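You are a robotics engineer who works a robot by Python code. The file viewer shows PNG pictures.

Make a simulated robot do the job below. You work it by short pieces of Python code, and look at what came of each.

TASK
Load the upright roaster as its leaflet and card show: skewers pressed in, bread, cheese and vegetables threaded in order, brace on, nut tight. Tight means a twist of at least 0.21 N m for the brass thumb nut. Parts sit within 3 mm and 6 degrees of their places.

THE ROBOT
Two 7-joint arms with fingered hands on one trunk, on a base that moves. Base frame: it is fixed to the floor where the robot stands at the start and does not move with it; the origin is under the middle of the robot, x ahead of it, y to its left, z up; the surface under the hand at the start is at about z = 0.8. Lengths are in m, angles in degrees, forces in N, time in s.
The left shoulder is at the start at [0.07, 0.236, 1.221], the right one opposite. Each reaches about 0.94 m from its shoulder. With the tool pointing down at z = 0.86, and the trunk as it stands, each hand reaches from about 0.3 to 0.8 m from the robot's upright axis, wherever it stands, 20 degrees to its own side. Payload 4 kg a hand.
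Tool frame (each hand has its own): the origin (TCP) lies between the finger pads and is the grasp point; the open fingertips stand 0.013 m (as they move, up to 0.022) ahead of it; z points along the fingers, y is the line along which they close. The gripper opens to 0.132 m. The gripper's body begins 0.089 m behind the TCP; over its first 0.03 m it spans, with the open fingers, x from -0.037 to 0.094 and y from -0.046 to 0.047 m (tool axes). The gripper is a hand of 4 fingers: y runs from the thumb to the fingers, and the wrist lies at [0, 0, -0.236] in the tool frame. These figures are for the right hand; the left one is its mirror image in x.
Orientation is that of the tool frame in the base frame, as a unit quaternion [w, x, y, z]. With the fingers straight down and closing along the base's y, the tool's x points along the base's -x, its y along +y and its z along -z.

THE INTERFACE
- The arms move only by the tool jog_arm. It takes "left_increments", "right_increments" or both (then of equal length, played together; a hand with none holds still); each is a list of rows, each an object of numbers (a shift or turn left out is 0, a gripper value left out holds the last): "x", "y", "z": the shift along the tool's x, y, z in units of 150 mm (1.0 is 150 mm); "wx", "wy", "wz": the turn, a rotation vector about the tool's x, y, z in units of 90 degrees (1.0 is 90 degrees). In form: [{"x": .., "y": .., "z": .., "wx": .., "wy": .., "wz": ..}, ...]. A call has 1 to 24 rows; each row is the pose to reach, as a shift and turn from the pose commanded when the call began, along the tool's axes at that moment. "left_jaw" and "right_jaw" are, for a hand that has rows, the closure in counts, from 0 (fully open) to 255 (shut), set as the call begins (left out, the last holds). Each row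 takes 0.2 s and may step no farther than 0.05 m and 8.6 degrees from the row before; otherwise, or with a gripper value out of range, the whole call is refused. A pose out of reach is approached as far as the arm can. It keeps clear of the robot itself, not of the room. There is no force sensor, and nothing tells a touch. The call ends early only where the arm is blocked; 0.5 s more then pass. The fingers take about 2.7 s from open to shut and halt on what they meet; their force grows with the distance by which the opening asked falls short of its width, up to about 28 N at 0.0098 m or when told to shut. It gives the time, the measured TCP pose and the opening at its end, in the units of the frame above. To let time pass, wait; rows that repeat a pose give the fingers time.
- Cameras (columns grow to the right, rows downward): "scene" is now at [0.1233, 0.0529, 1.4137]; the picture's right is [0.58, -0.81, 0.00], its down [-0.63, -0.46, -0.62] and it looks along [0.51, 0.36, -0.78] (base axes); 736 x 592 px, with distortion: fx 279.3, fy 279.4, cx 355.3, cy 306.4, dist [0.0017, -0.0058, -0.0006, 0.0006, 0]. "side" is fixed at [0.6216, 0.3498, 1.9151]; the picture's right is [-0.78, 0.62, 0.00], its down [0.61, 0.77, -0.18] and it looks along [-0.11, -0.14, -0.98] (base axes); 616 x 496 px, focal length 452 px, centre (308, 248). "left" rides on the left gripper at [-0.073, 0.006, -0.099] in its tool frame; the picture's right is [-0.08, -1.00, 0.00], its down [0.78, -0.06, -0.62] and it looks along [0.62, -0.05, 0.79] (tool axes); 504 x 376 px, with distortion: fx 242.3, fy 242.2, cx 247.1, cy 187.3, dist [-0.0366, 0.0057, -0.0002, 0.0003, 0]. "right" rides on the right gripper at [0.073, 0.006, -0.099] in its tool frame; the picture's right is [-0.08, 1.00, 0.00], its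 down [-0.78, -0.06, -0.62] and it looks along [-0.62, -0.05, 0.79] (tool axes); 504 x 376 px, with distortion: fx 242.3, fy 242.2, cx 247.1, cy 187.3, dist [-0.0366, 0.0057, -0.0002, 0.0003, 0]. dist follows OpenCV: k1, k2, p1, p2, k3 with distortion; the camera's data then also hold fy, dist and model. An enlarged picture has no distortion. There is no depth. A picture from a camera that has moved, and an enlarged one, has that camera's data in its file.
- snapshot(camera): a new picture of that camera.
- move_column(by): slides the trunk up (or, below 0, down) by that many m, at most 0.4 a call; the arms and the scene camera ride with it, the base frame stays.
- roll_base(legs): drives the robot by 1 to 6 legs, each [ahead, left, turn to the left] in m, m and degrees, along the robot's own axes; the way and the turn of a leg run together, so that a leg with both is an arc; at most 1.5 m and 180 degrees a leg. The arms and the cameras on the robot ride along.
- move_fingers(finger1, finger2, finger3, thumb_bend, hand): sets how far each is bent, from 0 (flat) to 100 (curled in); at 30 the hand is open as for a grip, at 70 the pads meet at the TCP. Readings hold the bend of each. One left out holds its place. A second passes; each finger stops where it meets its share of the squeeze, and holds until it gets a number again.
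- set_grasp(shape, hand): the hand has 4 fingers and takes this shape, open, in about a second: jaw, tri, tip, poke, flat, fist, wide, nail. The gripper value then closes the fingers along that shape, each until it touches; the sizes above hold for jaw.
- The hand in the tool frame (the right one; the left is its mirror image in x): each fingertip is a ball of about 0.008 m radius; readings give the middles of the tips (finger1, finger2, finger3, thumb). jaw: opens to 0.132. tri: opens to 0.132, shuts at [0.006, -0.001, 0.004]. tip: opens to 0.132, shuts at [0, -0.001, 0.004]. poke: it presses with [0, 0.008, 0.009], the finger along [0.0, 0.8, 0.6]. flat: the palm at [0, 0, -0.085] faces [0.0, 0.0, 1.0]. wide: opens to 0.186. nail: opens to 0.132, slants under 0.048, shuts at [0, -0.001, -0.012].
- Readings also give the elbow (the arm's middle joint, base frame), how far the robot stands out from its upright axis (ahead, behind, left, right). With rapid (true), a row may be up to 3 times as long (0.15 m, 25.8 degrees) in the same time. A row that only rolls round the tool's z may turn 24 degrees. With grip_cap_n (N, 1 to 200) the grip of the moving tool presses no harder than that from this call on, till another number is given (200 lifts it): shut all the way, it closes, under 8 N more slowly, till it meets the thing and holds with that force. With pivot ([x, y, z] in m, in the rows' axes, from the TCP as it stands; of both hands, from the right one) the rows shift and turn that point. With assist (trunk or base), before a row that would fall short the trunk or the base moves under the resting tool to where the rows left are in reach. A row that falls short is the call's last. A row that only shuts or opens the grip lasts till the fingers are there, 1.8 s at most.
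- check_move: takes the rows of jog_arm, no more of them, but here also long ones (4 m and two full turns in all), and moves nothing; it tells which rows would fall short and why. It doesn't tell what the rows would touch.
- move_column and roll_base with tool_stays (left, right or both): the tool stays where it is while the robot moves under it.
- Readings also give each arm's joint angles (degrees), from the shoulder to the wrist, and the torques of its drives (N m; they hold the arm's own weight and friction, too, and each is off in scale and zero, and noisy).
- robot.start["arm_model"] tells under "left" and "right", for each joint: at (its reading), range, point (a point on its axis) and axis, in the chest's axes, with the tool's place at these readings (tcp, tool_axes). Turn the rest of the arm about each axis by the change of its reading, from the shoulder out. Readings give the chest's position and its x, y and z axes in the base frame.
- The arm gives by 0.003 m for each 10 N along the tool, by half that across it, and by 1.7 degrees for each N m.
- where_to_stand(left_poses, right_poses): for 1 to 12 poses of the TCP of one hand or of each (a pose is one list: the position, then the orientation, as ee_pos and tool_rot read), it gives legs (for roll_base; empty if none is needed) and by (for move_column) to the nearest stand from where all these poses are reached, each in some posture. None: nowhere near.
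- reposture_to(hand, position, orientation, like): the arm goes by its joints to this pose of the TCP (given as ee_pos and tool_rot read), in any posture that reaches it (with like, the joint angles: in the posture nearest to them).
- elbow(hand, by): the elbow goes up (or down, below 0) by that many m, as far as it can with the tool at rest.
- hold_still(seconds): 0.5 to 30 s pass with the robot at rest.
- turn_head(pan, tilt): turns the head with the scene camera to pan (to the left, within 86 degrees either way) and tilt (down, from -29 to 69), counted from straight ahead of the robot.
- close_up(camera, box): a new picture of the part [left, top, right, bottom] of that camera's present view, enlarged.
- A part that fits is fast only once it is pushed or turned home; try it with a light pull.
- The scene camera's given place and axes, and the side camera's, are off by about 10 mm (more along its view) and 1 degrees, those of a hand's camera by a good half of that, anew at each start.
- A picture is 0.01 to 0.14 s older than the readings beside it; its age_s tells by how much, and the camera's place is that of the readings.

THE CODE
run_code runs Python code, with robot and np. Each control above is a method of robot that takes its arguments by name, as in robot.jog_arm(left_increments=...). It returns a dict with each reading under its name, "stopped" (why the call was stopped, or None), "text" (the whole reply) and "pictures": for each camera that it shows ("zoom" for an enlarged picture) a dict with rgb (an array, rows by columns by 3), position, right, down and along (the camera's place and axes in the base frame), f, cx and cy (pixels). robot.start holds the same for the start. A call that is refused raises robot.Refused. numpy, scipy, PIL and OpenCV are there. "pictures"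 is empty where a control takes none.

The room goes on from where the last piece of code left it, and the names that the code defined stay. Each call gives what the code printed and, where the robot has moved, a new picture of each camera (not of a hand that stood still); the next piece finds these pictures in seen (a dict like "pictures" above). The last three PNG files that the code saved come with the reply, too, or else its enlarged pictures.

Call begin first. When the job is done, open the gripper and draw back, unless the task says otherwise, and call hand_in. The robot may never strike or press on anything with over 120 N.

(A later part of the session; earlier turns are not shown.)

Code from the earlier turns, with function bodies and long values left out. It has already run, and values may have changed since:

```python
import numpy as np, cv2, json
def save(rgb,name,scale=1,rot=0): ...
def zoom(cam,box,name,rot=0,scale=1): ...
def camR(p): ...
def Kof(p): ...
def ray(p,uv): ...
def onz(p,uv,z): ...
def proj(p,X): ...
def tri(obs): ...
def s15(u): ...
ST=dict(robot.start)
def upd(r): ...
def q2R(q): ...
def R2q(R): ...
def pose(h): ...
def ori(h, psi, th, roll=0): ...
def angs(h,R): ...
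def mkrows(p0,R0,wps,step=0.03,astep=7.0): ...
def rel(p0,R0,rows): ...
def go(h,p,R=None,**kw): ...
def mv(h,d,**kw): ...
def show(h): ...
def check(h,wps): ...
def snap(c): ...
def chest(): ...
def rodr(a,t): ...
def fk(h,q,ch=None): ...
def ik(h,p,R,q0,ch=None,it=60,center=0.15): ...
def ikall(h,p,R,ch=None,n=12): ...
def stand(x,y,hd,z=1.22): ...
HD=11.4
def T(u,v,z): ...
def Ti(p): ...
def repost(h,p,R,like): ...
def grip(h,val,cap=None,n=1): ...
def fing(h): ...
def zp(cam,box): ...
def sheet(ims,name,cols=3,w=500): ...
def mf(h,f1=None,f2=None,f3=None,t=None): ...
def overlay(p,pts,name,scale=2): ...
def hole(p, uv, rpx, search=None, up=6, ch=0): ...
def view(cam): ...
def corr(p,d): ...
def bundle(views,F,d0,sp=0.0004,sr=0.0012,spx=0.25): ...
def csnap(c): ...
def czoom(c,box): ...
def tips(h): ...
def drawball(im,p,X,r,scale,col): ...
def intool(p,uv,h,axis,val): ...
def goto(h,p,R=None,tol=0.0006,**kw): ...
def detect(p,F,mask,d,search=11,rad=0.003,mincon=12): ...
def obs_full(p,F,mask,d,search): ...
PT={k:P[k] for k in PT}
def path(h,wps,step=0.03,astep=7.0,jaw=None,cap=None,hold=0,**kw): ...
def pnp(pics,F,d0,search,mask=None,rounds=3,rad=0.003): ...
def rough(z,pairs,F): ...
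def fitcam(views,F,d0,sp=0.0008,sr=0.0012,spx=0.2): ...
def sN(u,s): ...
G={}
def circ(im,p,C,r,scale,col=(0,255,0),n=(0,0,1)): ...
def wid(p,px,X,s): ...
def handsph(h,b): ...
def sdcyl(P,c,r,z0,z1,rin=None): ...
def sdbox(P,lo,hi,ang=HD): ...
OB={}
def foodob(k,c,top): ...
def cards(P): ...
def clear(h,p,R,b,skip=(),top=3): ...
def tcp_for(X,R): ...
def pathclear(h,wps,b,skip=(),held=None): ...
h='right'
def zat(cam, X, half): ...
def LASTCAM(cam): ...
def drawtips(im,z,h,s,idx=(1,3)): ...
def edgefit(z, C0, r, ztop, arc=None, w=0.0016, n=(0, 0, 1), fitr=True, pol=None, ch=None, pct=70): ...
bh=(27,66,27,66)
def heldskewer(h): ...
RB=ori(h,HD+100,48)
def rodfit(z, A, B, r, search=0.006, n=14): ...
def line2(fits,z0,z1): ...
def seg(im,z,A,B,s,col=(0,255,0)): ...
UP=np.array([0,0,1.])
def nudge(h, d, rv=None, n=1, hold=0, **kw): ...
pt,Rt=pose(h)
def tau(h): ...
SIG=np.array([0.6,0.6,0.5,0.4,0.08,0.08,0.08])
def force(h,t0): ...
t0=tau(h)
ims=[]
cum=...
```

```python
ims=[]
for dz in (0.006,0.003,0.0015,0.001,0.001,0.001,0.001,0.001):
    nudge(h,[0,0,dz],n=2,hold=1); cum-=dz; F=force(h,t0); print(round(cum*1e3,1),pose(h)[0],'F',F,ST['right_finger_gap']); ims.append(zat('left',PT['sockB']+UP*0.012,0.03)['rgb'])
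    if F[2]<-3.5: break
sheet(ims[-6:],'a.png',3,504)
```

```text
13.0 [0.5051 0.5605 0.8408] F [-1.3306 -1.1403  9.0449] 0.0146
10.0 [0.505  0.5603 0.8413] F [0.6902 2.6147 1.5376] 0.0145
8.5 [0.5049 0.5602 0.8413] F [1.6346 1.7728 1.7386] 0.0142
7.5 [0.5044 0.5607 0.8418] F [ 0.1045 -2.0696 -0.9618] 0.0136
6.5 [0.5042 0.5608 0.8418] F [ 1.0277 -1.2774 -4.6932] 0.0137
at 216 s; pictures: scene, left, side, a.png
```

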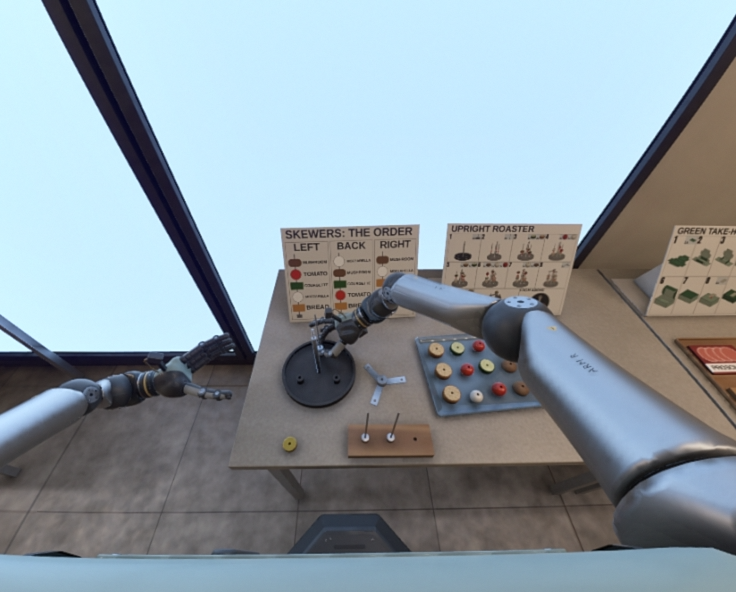

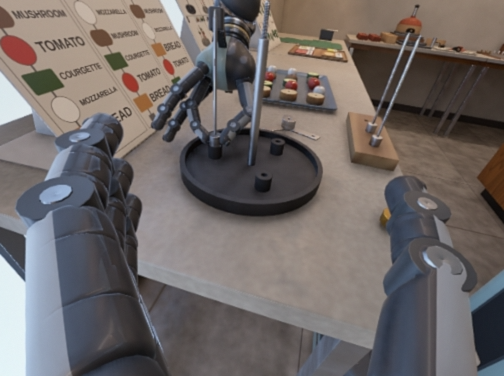

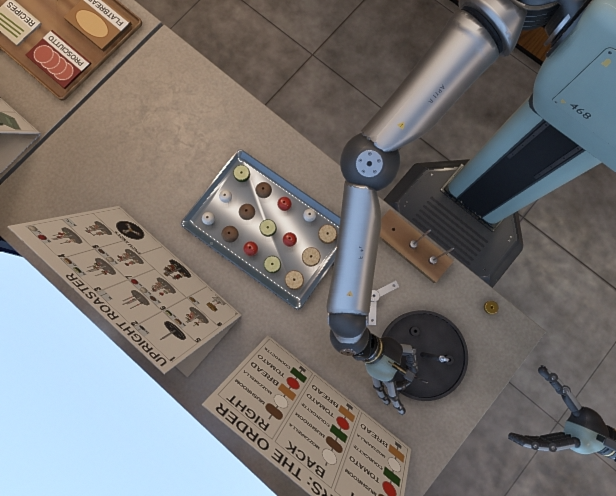

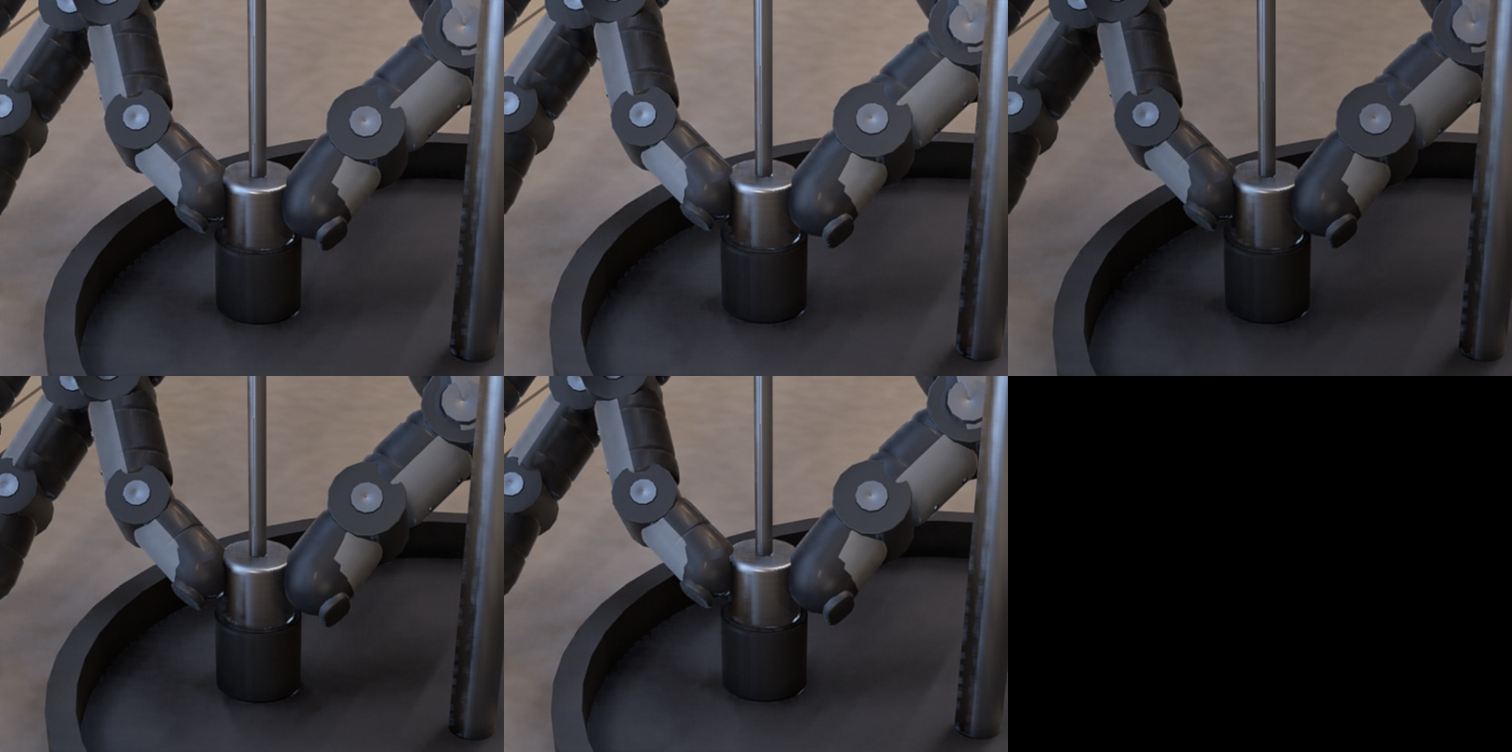

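```python
ims=[]
for dz in (0.001,0.001):
    nudge(h,[0,0,dz],n=1,hold=2); cum-=dz; F=force(h,t0); print(round(cum*1e3,1),pose(h)[0],'F',F,ST['right_finger_gap']); ims.append(zat('left',PT['sockB']+UP*0.012,0.03)['rgb'])
sheet(ims,'a.png',2,750)
```

```text
5.5 [0.5042 0.5608 0.842 ] F [ 1.259  -0.2798 -6.894 ] 0.0137
4.5 [0.5032 0.5624 0.8459] F [ 0.3336  0.9411 -0.1988] 0.0136
at 218 s; pictures: scene, right, left, side, a.png
```

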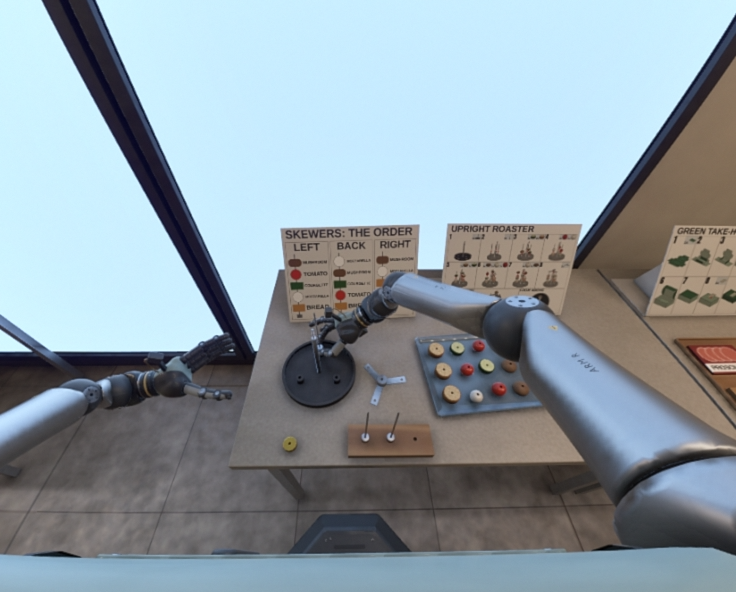

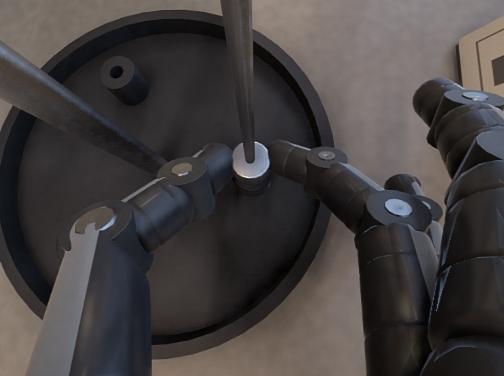

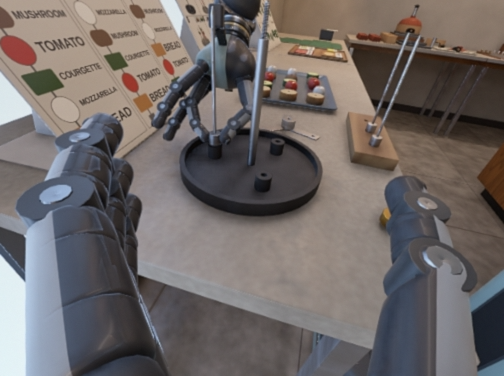

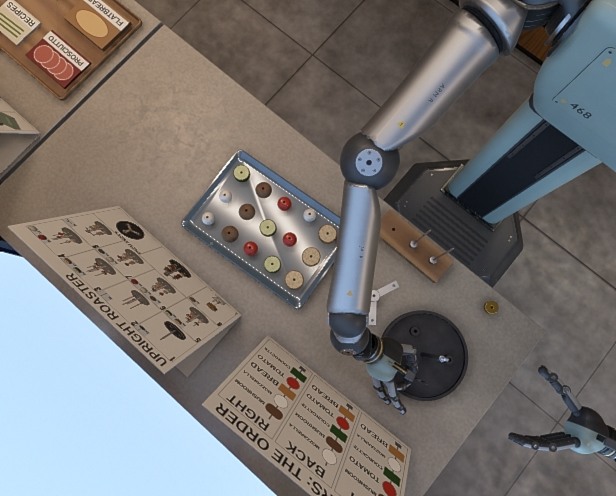

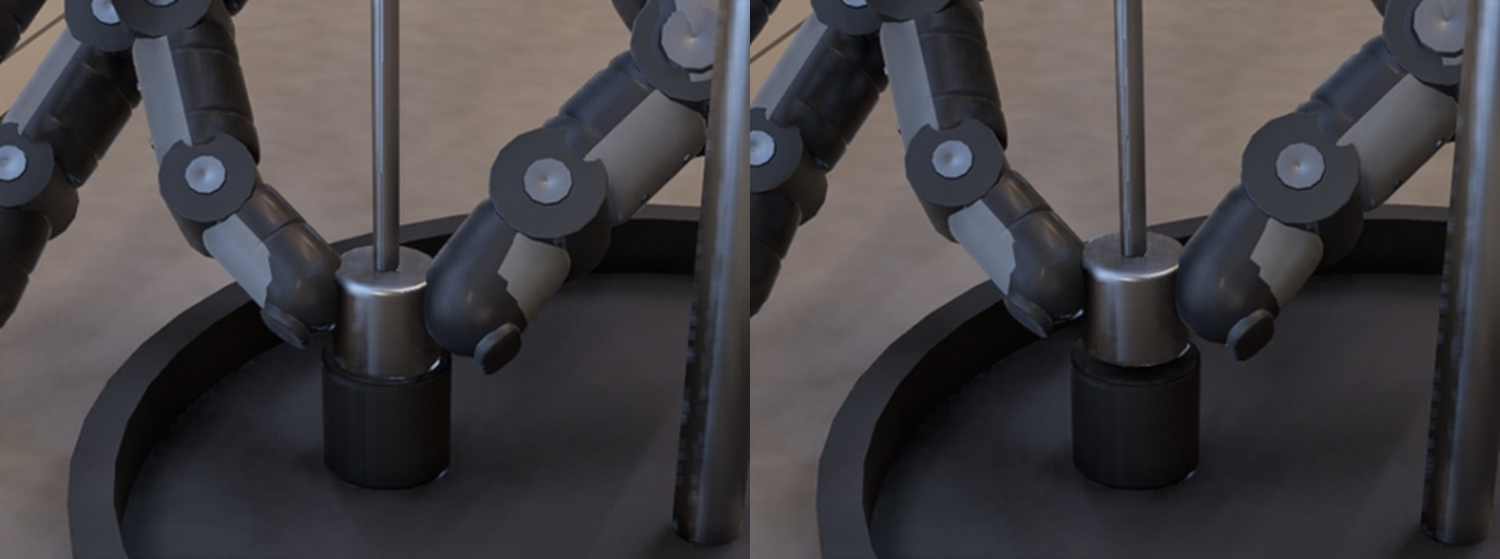

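```python
def press(h,t0,Fmax=18,step=0.0015,nmax=14):
    c=0
    for i in range(nmax):
        nudge(h,[0,0,-step],n=1,hold=1); c+=step; F=force(h,t0); print('  dn',round(c*1e3,1),pose(h)[0],'F',np.round(F,1))
        if F[2]>Fmax: break
    return c
c=press(h,t0,18); cum+=c
nudge(h,[0,0,cum-0.010],n=3,hold=1); cum=0.010; print(force(h,t0))
for i in range(5):
    nudge(h,[0,0,0.001],n=1,hold=1); cum-=0.001; F=force(h,t0); print(round(cum*1e3,1),pose(h)[0],'F',np.round(F,1))
    if F[2]<-2.8: break
save(zat('left',PT['sockB']+UP*0.012,0.03)['rgb'],'a.png',1.5)
```

```text
dn 1.5 [0.5041 0.5601 0.8438] F [1.4 0.8 0. ]
  dn 3.0 [0.5035 0.56   0.8441] F [ 1.6 -0.3  1.1]
  dn 4.5 [0.5047 0.5596 0.8425] F [0.5 0.4 1.3]
  dn 6.0 [0.5066 0.5599 0.8414] F [ 0.4 -0.2  4.8]
  dn 7.5 [0.5065 0.5601 0.8411] F [-0.1 -1.6  7.1]
  dn 9.0 [0.5063 0.5601 0.8409] F [ 0.7 -0.5  9.1]
  dn 10.5 [0.5044 0.5606 0.8414] F [-0.1 -2.3 10.9]
  dn 12.0 [0.5045 0.5606 0.8412] F [-3.  -2.1 14.4]
  dn 13.5 [0.5045 0.5607 0.841 ] F [-2.8 -1.8 15.8]
  dn 15.0 [0.5037 0.5616 0.8413] F [-3.  -1.7 19.5]
[-2.4212 -1.3674  5.5017]
9.0 [0.5057 0.5609 0.8411] F [-2.  -0.1  1.3]
8.0 [0.5052 0.5611 0.8417] F [-1.6  0.  -1.9]
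7.0 [0.505  0.5612 0.8416] F [ 0.1  0.6 -2.9]
at 227 s; pictures: scene, right, left, side, a.png
```

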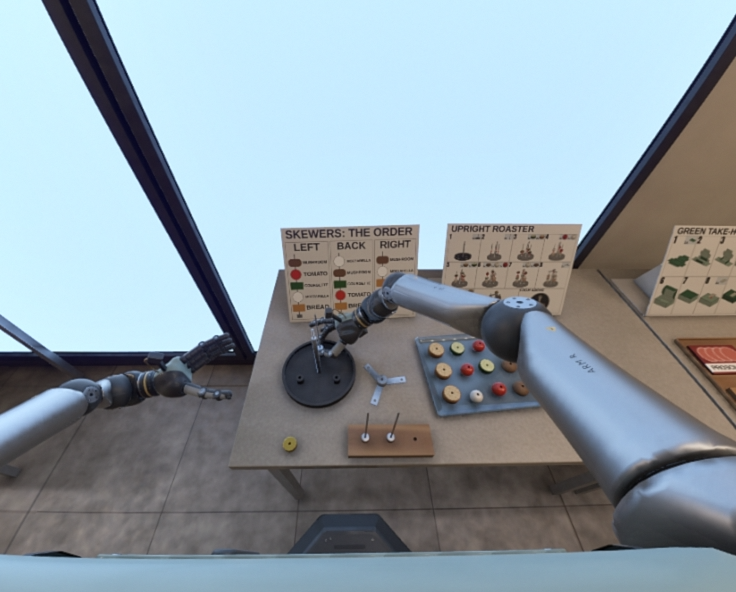

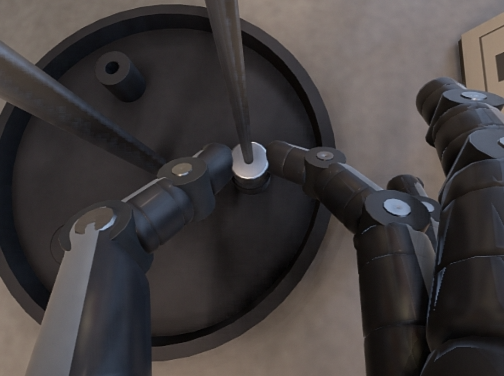

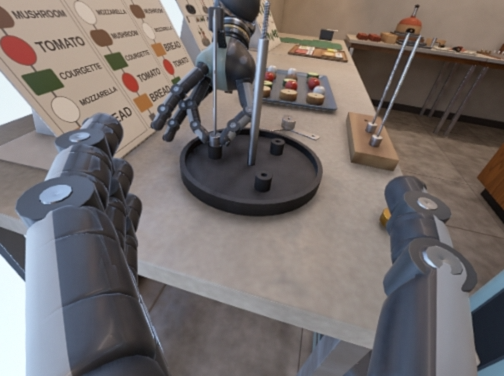

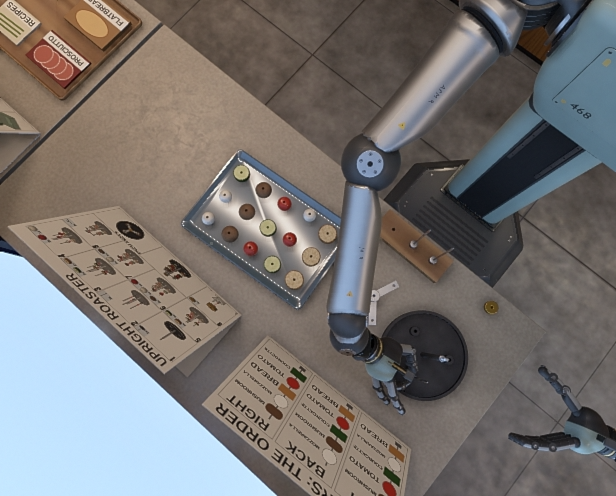

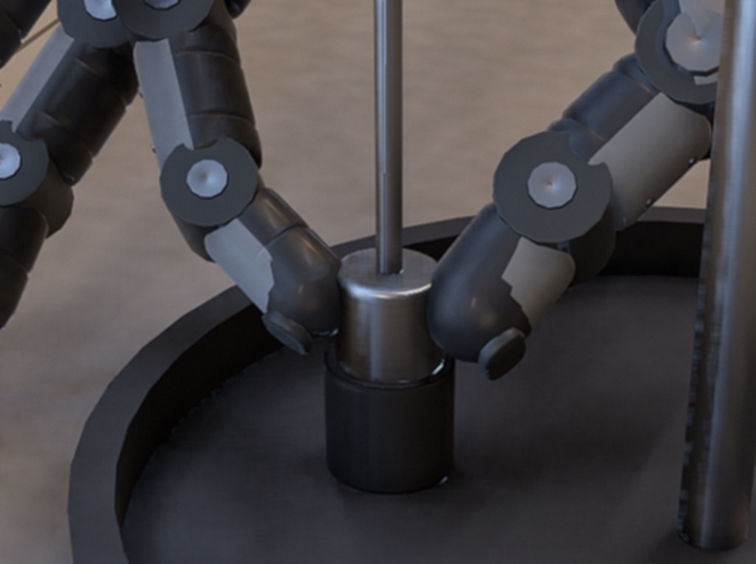

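```python
nudge(h,[0,0,-0.011],n=5,hold=1); print(force(h,t0)); nudge(h,[0,0,0.0085],n=3,hold=1); print(force(h,t0))
grip(h,196,n=1); upd(robot.hold_still(seconds=0.8)); fing(h)
pt,Rt=pose(h); go(h,pt-Rt[:,2]*0.06+T(0.004,0,0),RB,step=0.015)
OB['skB']=lambda P: np.minimum(sdcyl(P,PT['sockB'],0.009,0.8,0.844),sdcyl(P,PT['sockB'],0.0023,0.8,0.994))
z=zat('left',PT['sockB']+UP*0.085,0.14); overlay(z,{'t':np.r_[PT['sockB'][:2],0.994],'s':PT['sockB']},'a.png',2)
R=ori(h,HD+58,48)
for a in (50,58,66): print(a,clear(h,tcp_for(np.r_[G['col2'][:2],0.833],ori(h,HD+a,48)),ori(h,HD+a,48),bh,['sk2'],4))
for a in (15,22,30,40): print(a,clear(h,tcp_for(np.r_[G['col2'][:2],0.833],ori(h,HD+a,48)),ori(h,HD+a,48),bh,['sk2'],4))
for a in (35,40,45,50,60): print('R',a,clear(h,tcp_for(np.r_[PT['sockR'][:2],0.8375],ori(h,HD+a,48)),ori(h,HD+a,48),bh,['sk2','sockR'],4))
```

```text
[-2.9596 -2.5386 15.9331]
[ 2.0407  2.9117 -1.0771]
tip gap 0.0314 [1.0, 61.0, 1.0, 61.0] [[0.0231, 0.1037, -0.0118], [0.0001, 0.0231, 0.0047], [-0.023, 0.1027, -0.0117], [0.0006, -0.0249, 0.003]]
50 [(-2.8, 'rack', 'f3_2'), (8.4, 'table', 'f3_2'), (33.8, 'sk1', 'th_2'), (47.9, 'brace', 'f1_2')]
58 [(2.0, 'rack', 'th_2'), (8.4, 'table', 'f3_2'), (35.8, 'sk1', 'th_2'), (41.1, 'brace', 'f3_2')]
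66 [(2.0, 'rack', 'th_2'), (8.4, 'table', 'f3_2'), (31.2, 'brace', 'f3_2'), (38.0, 'sk1', 'th_2')]
15 [(-13.6, 'rack', 'f3_2'), (8.4, 'table', 'f3_2'), (18.8, 'sk1', 'th_1'), (59.7, 'trayrim', 'f1_2')]
22 [(-13.6, 'rack', 'f3_2'), (8.4, 'table', 'f3_2'), (22.7, 'sk1', 'th_1'), (54.6, 'trayrim', 'f3_2')]
30 [(-13.6, 'rack', 'f3_2'), (8.4, 'table', 'f3_2'), (26.8, 'sk1', 'th_2'), (50.6, 'trayrim', 'f3_2')]
40 [(-9.3, 'rack', 'f3_2'), (8.4, 'table', 'f3_2'), (31.0, 'sk1', 'th_2'), (49.0, 'trayrim', 'f3_2')]
R 35 [(-21.8, 'sk1', 'wrist'), (9.9, 'brace', 'f3_2'), (10.7, 'rim', 'f3_2'), (12.9, 'table', 'f3_2')]
R 40 [(-7.1, 'sk1', 'wrist'), (7.9, 'rim', 'f3_2'), (10.0, 'brace', 'f3_2'), (12.9, 'table', 'f3_2')]
R 45 [(5.0, 'rim', 'f3_2'), (7.7, 'sk1', 'wrist'), (11.6, 'brace', 'f3_2'), (12.9, 'table', 'f3_2')]
R 50 [(1.8, 'rim', 'f3_2'), (10.9, 'floor', 'f3_2'), (12.9, 'table', 'f3_2'), (15.1, 'brace', 'f3_2')]
R 60 [(-5.1, 'rim', 'f3_2'), (6.6, 'floor', 'f3_2'), (12.9, 'table', 'f3_2'), (23.0, 'brace', 'f3_2')]
at 234 s; pictures: scene, right, left, side, a.png
```

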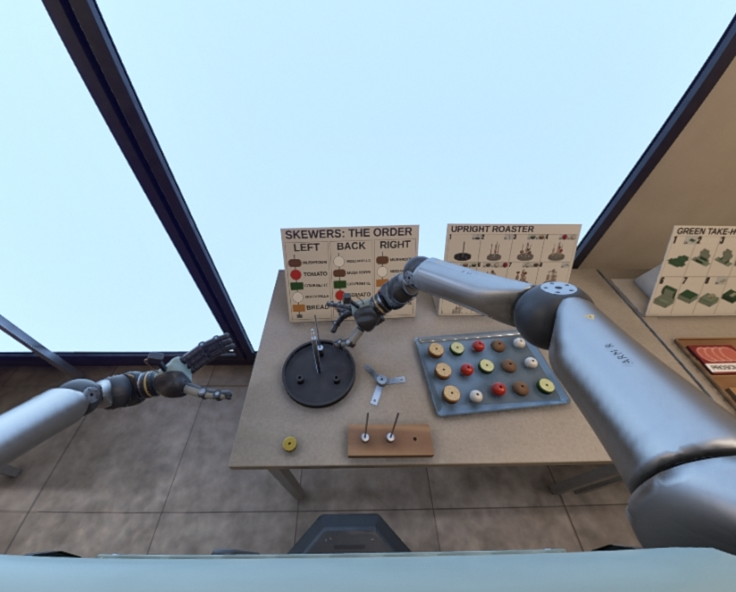

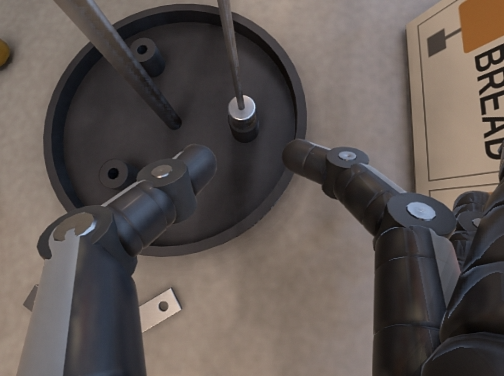

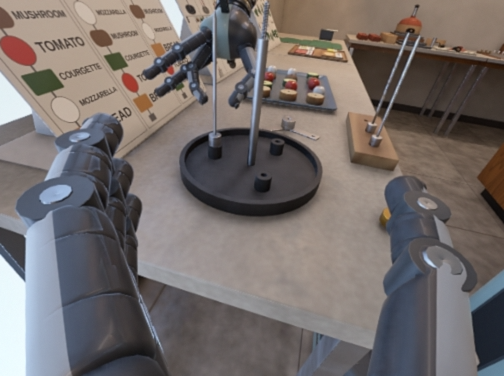

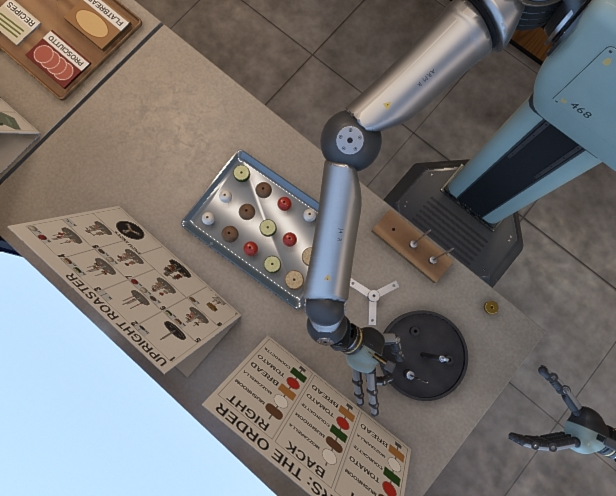

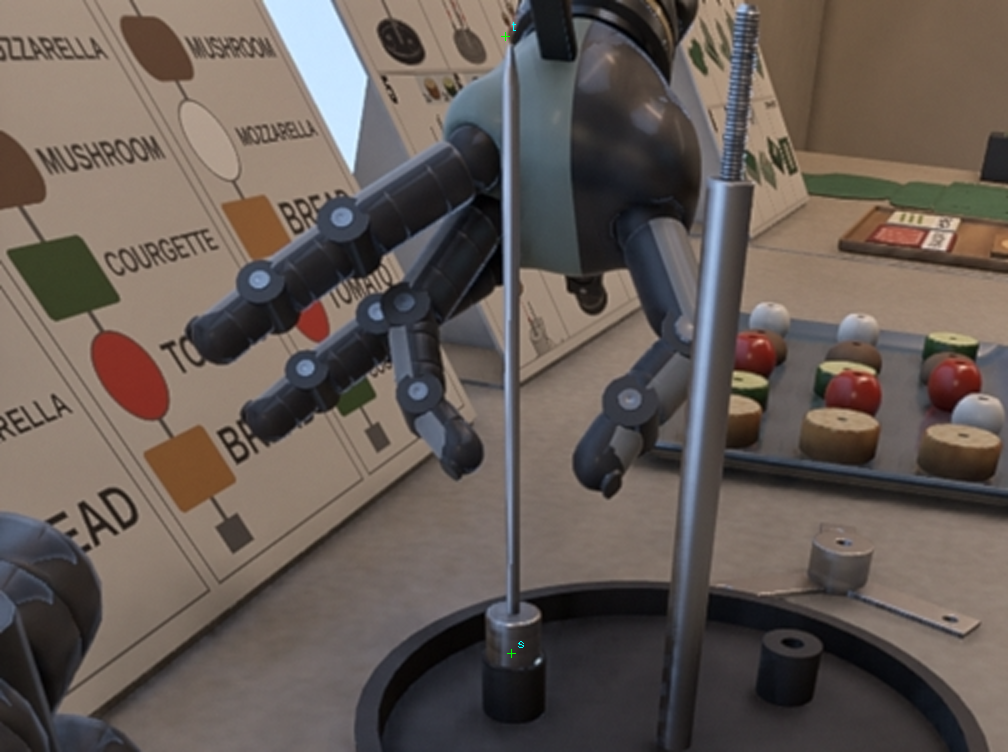

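```python
wps=[(T(0.60,0.30,0.93),ori('right',HD+90,55)),(T(0.54,0.21,0.95),ori('right',HD+88,85))]
c,e=pathclear('right',wps,(0,61,0,61))
if c>8: path('right',wps,step=0.03); upd(robot.set_grasp(shape='jaw',hand='right'))
h='left'; upd(robot.set_grasp(shape='tip',hand=h)); grip(h,190,cap=7); upd(robot.hold_still(seconds=1.0)); fing(h)
for a in (-15,-25,-35,-45): print(a,clear(h,tcp_for(np.r_[G['col1'][:2],0.833],ori(h,HD+a,48)),ori(h,HD+a,48),bh,['sk1'],4))
for a in (-25,-35,-45): print('L',a,clear(h,tcp_for(np.r_[PT['sockL'][:2],0.8375],ori(h,HD+a,48)),ori(h,HD+a,48),bh,['sk1','sockL'],4))
R=ori(h,HD-35,48); pg=tcp_for(np.r_[G['col1'][:2],0.833],R)
wps=[(T(0.42,0.62,0.94),ori(h,HD-55,65)),(T(0.34,0.45,0.90),ori(h,HD-45,52)),(pg-R[:,2]*0.05,R)]
c,e=pathclear(h,wps,(0,60,0,60)); print(check(h,wps))
if c>8 and e<0.003:
    ok=path(h,wps,step=0.03)
    if ok:
        goto(h,pg-R[:,2]*0.022,R,step=0.015,tol=0.0015); show(h)
        z=zat(h,G['col1'],0.04); c1,rr,e=edgefit(z,G['col1'],0.0085,0.838,w=0.003,pol=-1); print(Ti(c1),rr,e)
        im=overlay(z,{'c':G['col1']},None,2); circ(im,z,c1,rr,2); drawtips(im,z,h,2); save(im,'a.png')
```

```text
clear [(29.7, 'cards', 'f3_2', 0), (69.5, 'b10', 'block', 22)] ikerr 0.0 margin 33 elbow z 1.159
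tip gap 0.0336 [1.0, 60.0, 1.0, 60.0] [[-0.0235, 0.1022, -0.0119], [-0.0005, 0.0241, 0.0051], [0.0228, 0.102, -0.0114], [-0.0001, -0.0262, 0.0036]]
-15 [(2.0, 'rack', 'th_2'), (8.4, 'table', 'f3_2'), (18.5, 'sk2', 'th_1'), (57.5, 'rim', 'f1_2')]
-25 [(2.0, 'rack', 'th_2'), (8.4, 'table', 'f3_2'), (24.1, 'sk2', 'th_1'), (49.9, 'rim', 'f1_2')]
-35 [(2.0, 'rack', 'th_2'), (8.4, 'table', 'f3_2'), (28.9, 'sk2', 'th_2'), (45.1, 'rim', 'f1_2')]
-45 [(2.0, 'rack', 'th_2'), (8.4, 'table', 'f3_2'), (32.5, 'sk2', 'th_2'), (42.8, 'rim', 'f3_2')]
L -25 [(12.9, 'table', 'f3_2'), (16.0, 'rim', 'f3_2'), (20.5, 'floor', 'th_2'), (35.3, 'post', 'th_2')]
L -35 [(11.3, 'rim', 'f3_2'), (12.9, 'table', 'f3_2'), (18.7, 'floor', 'f3_2'), (38.0, 'post', 'th_2')]
L -45 [(5.7, 'rim', 'f3_2'), (12.9, 'table', 'f3_2'), (13.9, 'floor', 'f3_2'), (40.7, 'post', 'th_2')]
clear [(33.8, 'sk1', 'f2_2', 41), (53.0, 'nut', 'f3_2', 35), (107.5, 'table', 'f3_2', 15)] ikerr 0.0 margin 6 elbow z 1.038
every row is in reach
left fingertips at the last pose, as now bent (base frame): [[0.298, 0.505, 0.894], [0.265, 0.435, 0.865], [0.27, 0.517, 0.859], [0.243, 0.389, 0.866]]
left [0.2689 0.4043 0.8492] (np.float64(-23.45), np.float64(47.88), np.float64(0.2)) gap 0.0336 q [-22.7, 21.9, -52.0, 124.8, 26.4, -43.6, 81.5] t 248.5
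[0.3583 0.3317 0.838 ] 0.008476750299493378 0.10199986042647938
at 249 s; pictures: scene, right, left, side, a.png
```

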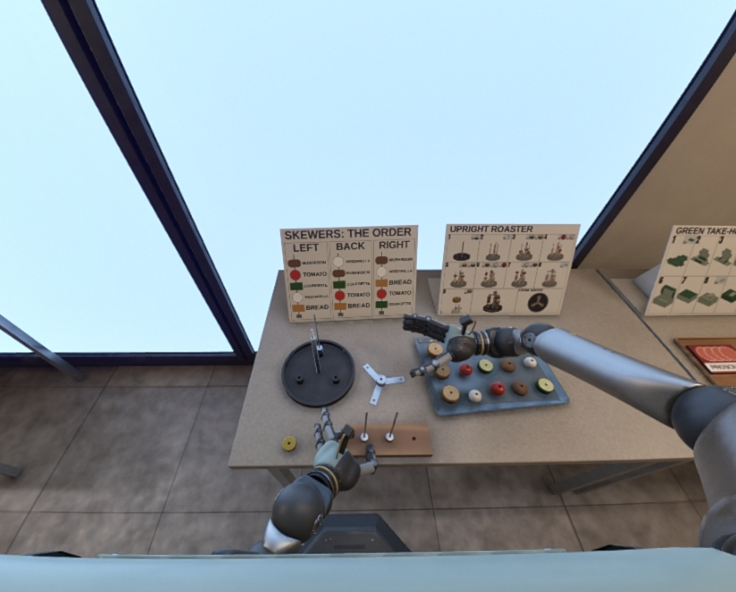

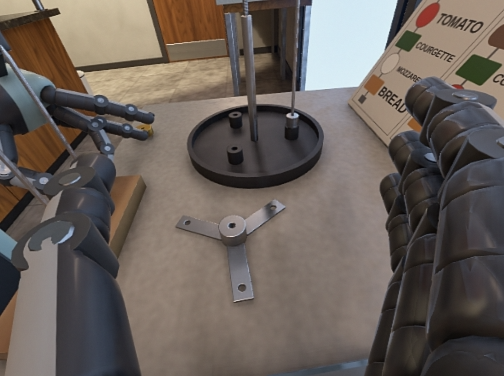

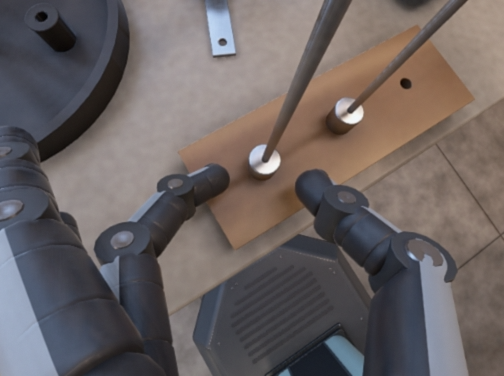

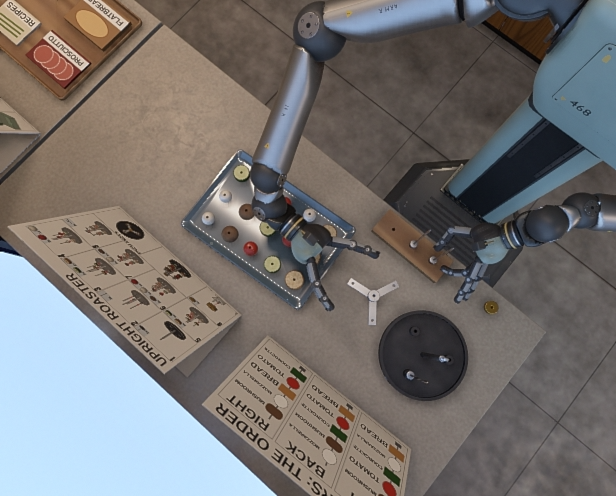

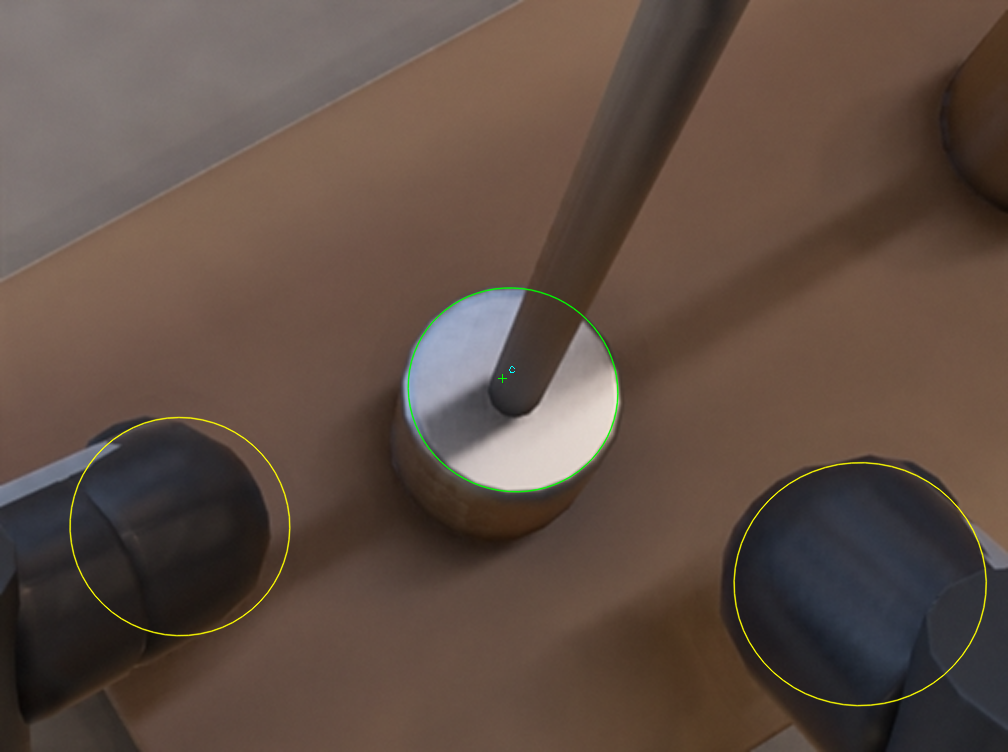

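```python
PINCH=np.array([0,0.0003,0.004])
def take_skewer(h,c,R):
    pg=tcp_for(np.r_[c[:2],0.833],R)
    go(h,pg+[0,0,0.003],R,step=0.01); grip(h,207,cap=7)
    for it in range(3):
        z=zat(h,c,0.035); cc,rr,e=edgefit(z,c,0.0085,0.838,w=0.002,pol=-1); pt,Rt=pose(h); dd=cc-(pt+Rt@PINCH); dd[2]-=0.005; print('collar - pinch',dd*1e3,round(rr*1e3,2),e); c=cc
        if np.hypot(*dd[:2])<0.0006 and abs(dd[2])<0.0008: break
        nudge(h,dd,n=1,hold=1)
    grip(h,240,cap=7); upd(robot.hold_still(seconds=1.0)); fing(h)
    ims=[zat(h,c,0.05)['rgb']]
    grip(h,240,cap=12); nudge(h,[0,0,0.016],n=4); nudge(h,[0,0,0.03],n=4); fing(h)
    ims.append(zat(h,c+UP*0.046,0.05)['rgb']); sheet(ims,'a.png',2,750)
take_skewer(h,c1,R); show(h)
```

```text
collar - pinch [-0.0821  1.2746 -3.9161] 8.35 0.06514607711491459
collar - pinch [ 0.4156 -2.2137  0.3752] 8.47 0.07325832152181405
collar - pinch [-0.4682 -0.5425  0.689 ] 8.48 0.08760793664068774
tip gap 0.0135 [24.0, 67.0, 24.0, 65.0] [[-0.0227, 0.0799, 0.0028], [-0.0005, 0.0145, 0.0049], [0.022, 0.0794, 0.0027], [-0.0006, -0.016, 0.0035]]
tip gap 0.0135 [25.0, 67.0, 25.0, 65.0] [[-0.0227, 0.0778, 0.0044], [0.0, 0.0128, 0.0046], [0.023, 0.0791, 0.0036], [-0.0006, -0.016, 0.0035]]
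left [0.2845 0.3961 0.8816] (np.float64(-23.49), np.float64(47.9), np.float64(0.3)) gap 0.0135 q [-20.6, 18.8, -53.3, 127.9, 30.5, -49.3, 76.0] t 257.8
at 258 s; pictures: scene, left, side, a.png
```

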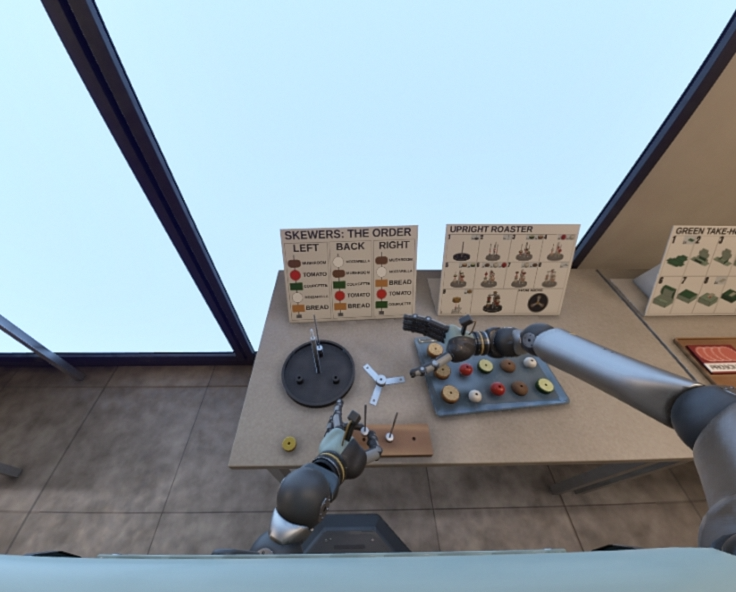

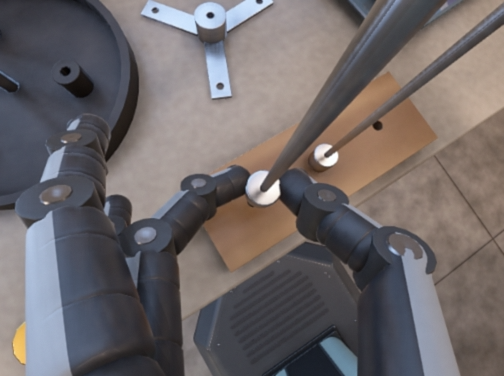

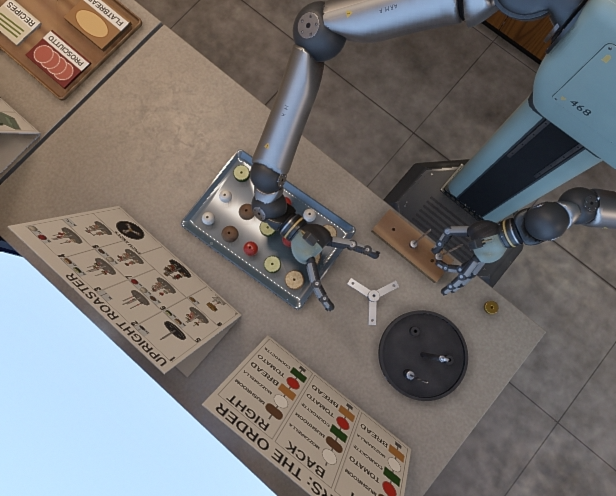

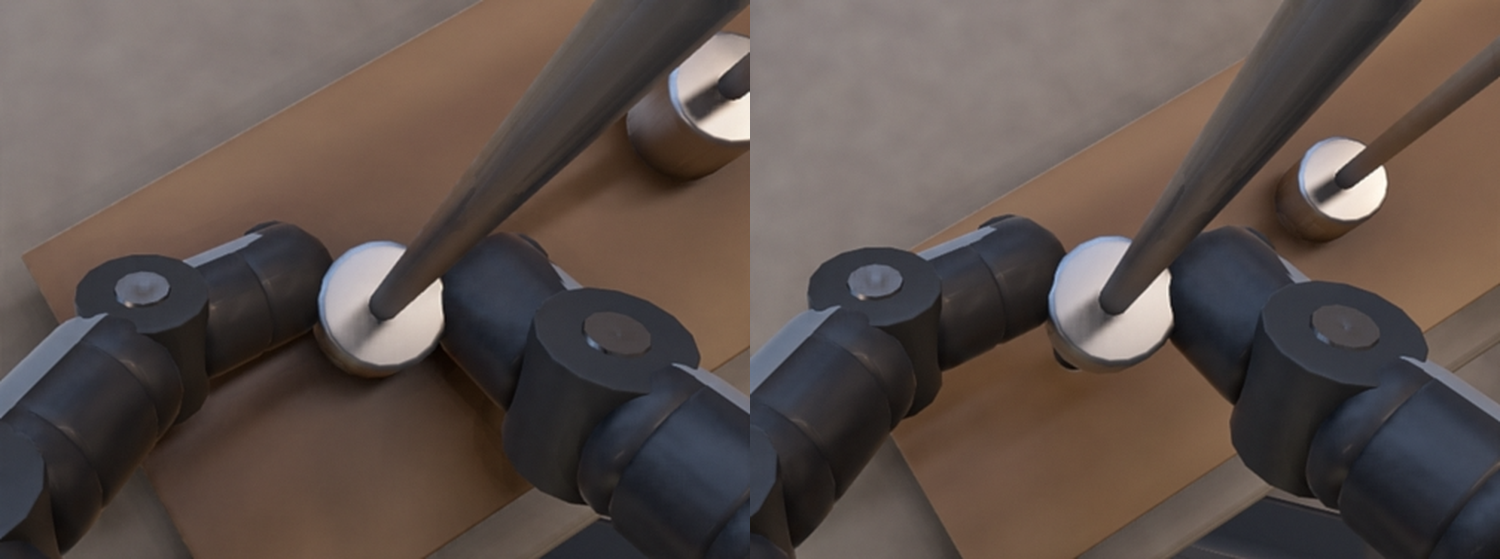

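```python
OB.pop('sk1'); HS=heldskewer(h)
RL=ori(h,HD-30,48); pL=tcp_for(np.r_[PT['sockL'][:2],0.839],RL)
wps=[(T(0.41,0.43,0.895),RL),(pL+[0,0,0.045]+T(-0.02,0.01,0),RL),(pL+[0,0,0.028],RL)]
c,e=pathclear(h,wps,bh,held=HS,skip=['sockL']); print(check(h,wps))
if c>8: path(h,wps,step=0.02,astep=5); show(h)
grip(h,243,cap=24); upd(robot.hold_still(seconds=0.6)); fing(h)
def skaxis(h,cams,name='a.png'):
    pt,Rt=pose(h); X=pt+Rt@PINCH; fits=[]; ims=[]
    for cam in cams:
        own=cam==h; z=zat(cam,X+UP*(0.02 if own else 0.06),0.08 if own else 0.13); f=rodfit(z,X+UP*0.015,X+UP*(0.055 if own else 0.135),0.0021,0.006 if own else 0.014); fits.append((z,f)); im=overlay(z,{},None,1.5); seg(im,z,f[0],f[1],1.5); ims.append(im)
    sheet(ims,name,3,600); res={}
    import itertools
    for pair in itertools.combinations(range(len(cams)),2):
        a,b=line2([fits[i] for i in pair],X[2],X[2]+0.15); print([cams[i] for i in pair],(a-X)*1e3,np.degrees((b-a)[:2]/0.15)); res[pair]=(a,b)
    return X,res
X,res=skaxis(h,['right','scene','left']); print((X-PT['sockL'])*1e3)
z=zat('right',X-UP*0.02,0.03); overlay(z,{'s':PT['sockL'],'x':X},'b.png',2); z=zat('left',X-UP*0.02,0.03); overlay(z,{'s':PT['sockL'],'x':X+UP*0.005},'c.png',2);
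```

```text
clear [(26.0, 'rack', 'held', 0), (27.0, 'floor', 'held', 27), (28.9, 'rim', 'f3_2', 27), (35.0, 'table', 'held', 27)] ikerr 0.0 margin 12 elbow z 1.013
every row is in reach
left fingertips at the last pose, as now bent (base frame): [[0.449, 0.665, 0.886], [0.414, 0.607, 0.868], [0.42, 0.675, 0.852], [0.404, 0.58, 0.869]]
left [0.4064 0.5961 0.8709] (np.float64(-18.88), np.float64(48.18), np.float64(-0.37)) gap 0.0135 q [-5.1, 39.2, -26.1, 118.8, -22.3, -40.8, 132.5] t 261.2
tip gap 0.0127 [25.0, 67.0, 25.0, 66.0] [[-0.0227, 0.0778, 0.0044], [0.0, 0.0128, 0.0046], [0.023, 0.0791, 0.0036], [0.0009, -0.0156, 0.0028]]
['right', 'scene'] [-2.8727  2.1068  0.    ] [-1.3089  2.2859]
['right', 'left'] [-2.0059 -1.1066  0.    ] [-1.6224  3.4479]
['scene', 'left'] [-4.3254  1.0362  0.    ] [-0.7836  2.673 ]
[-0.4969 -0.9121 39.6461]
at 262 s; pictures: scene, left, side, a.png, b.png, c.png
```

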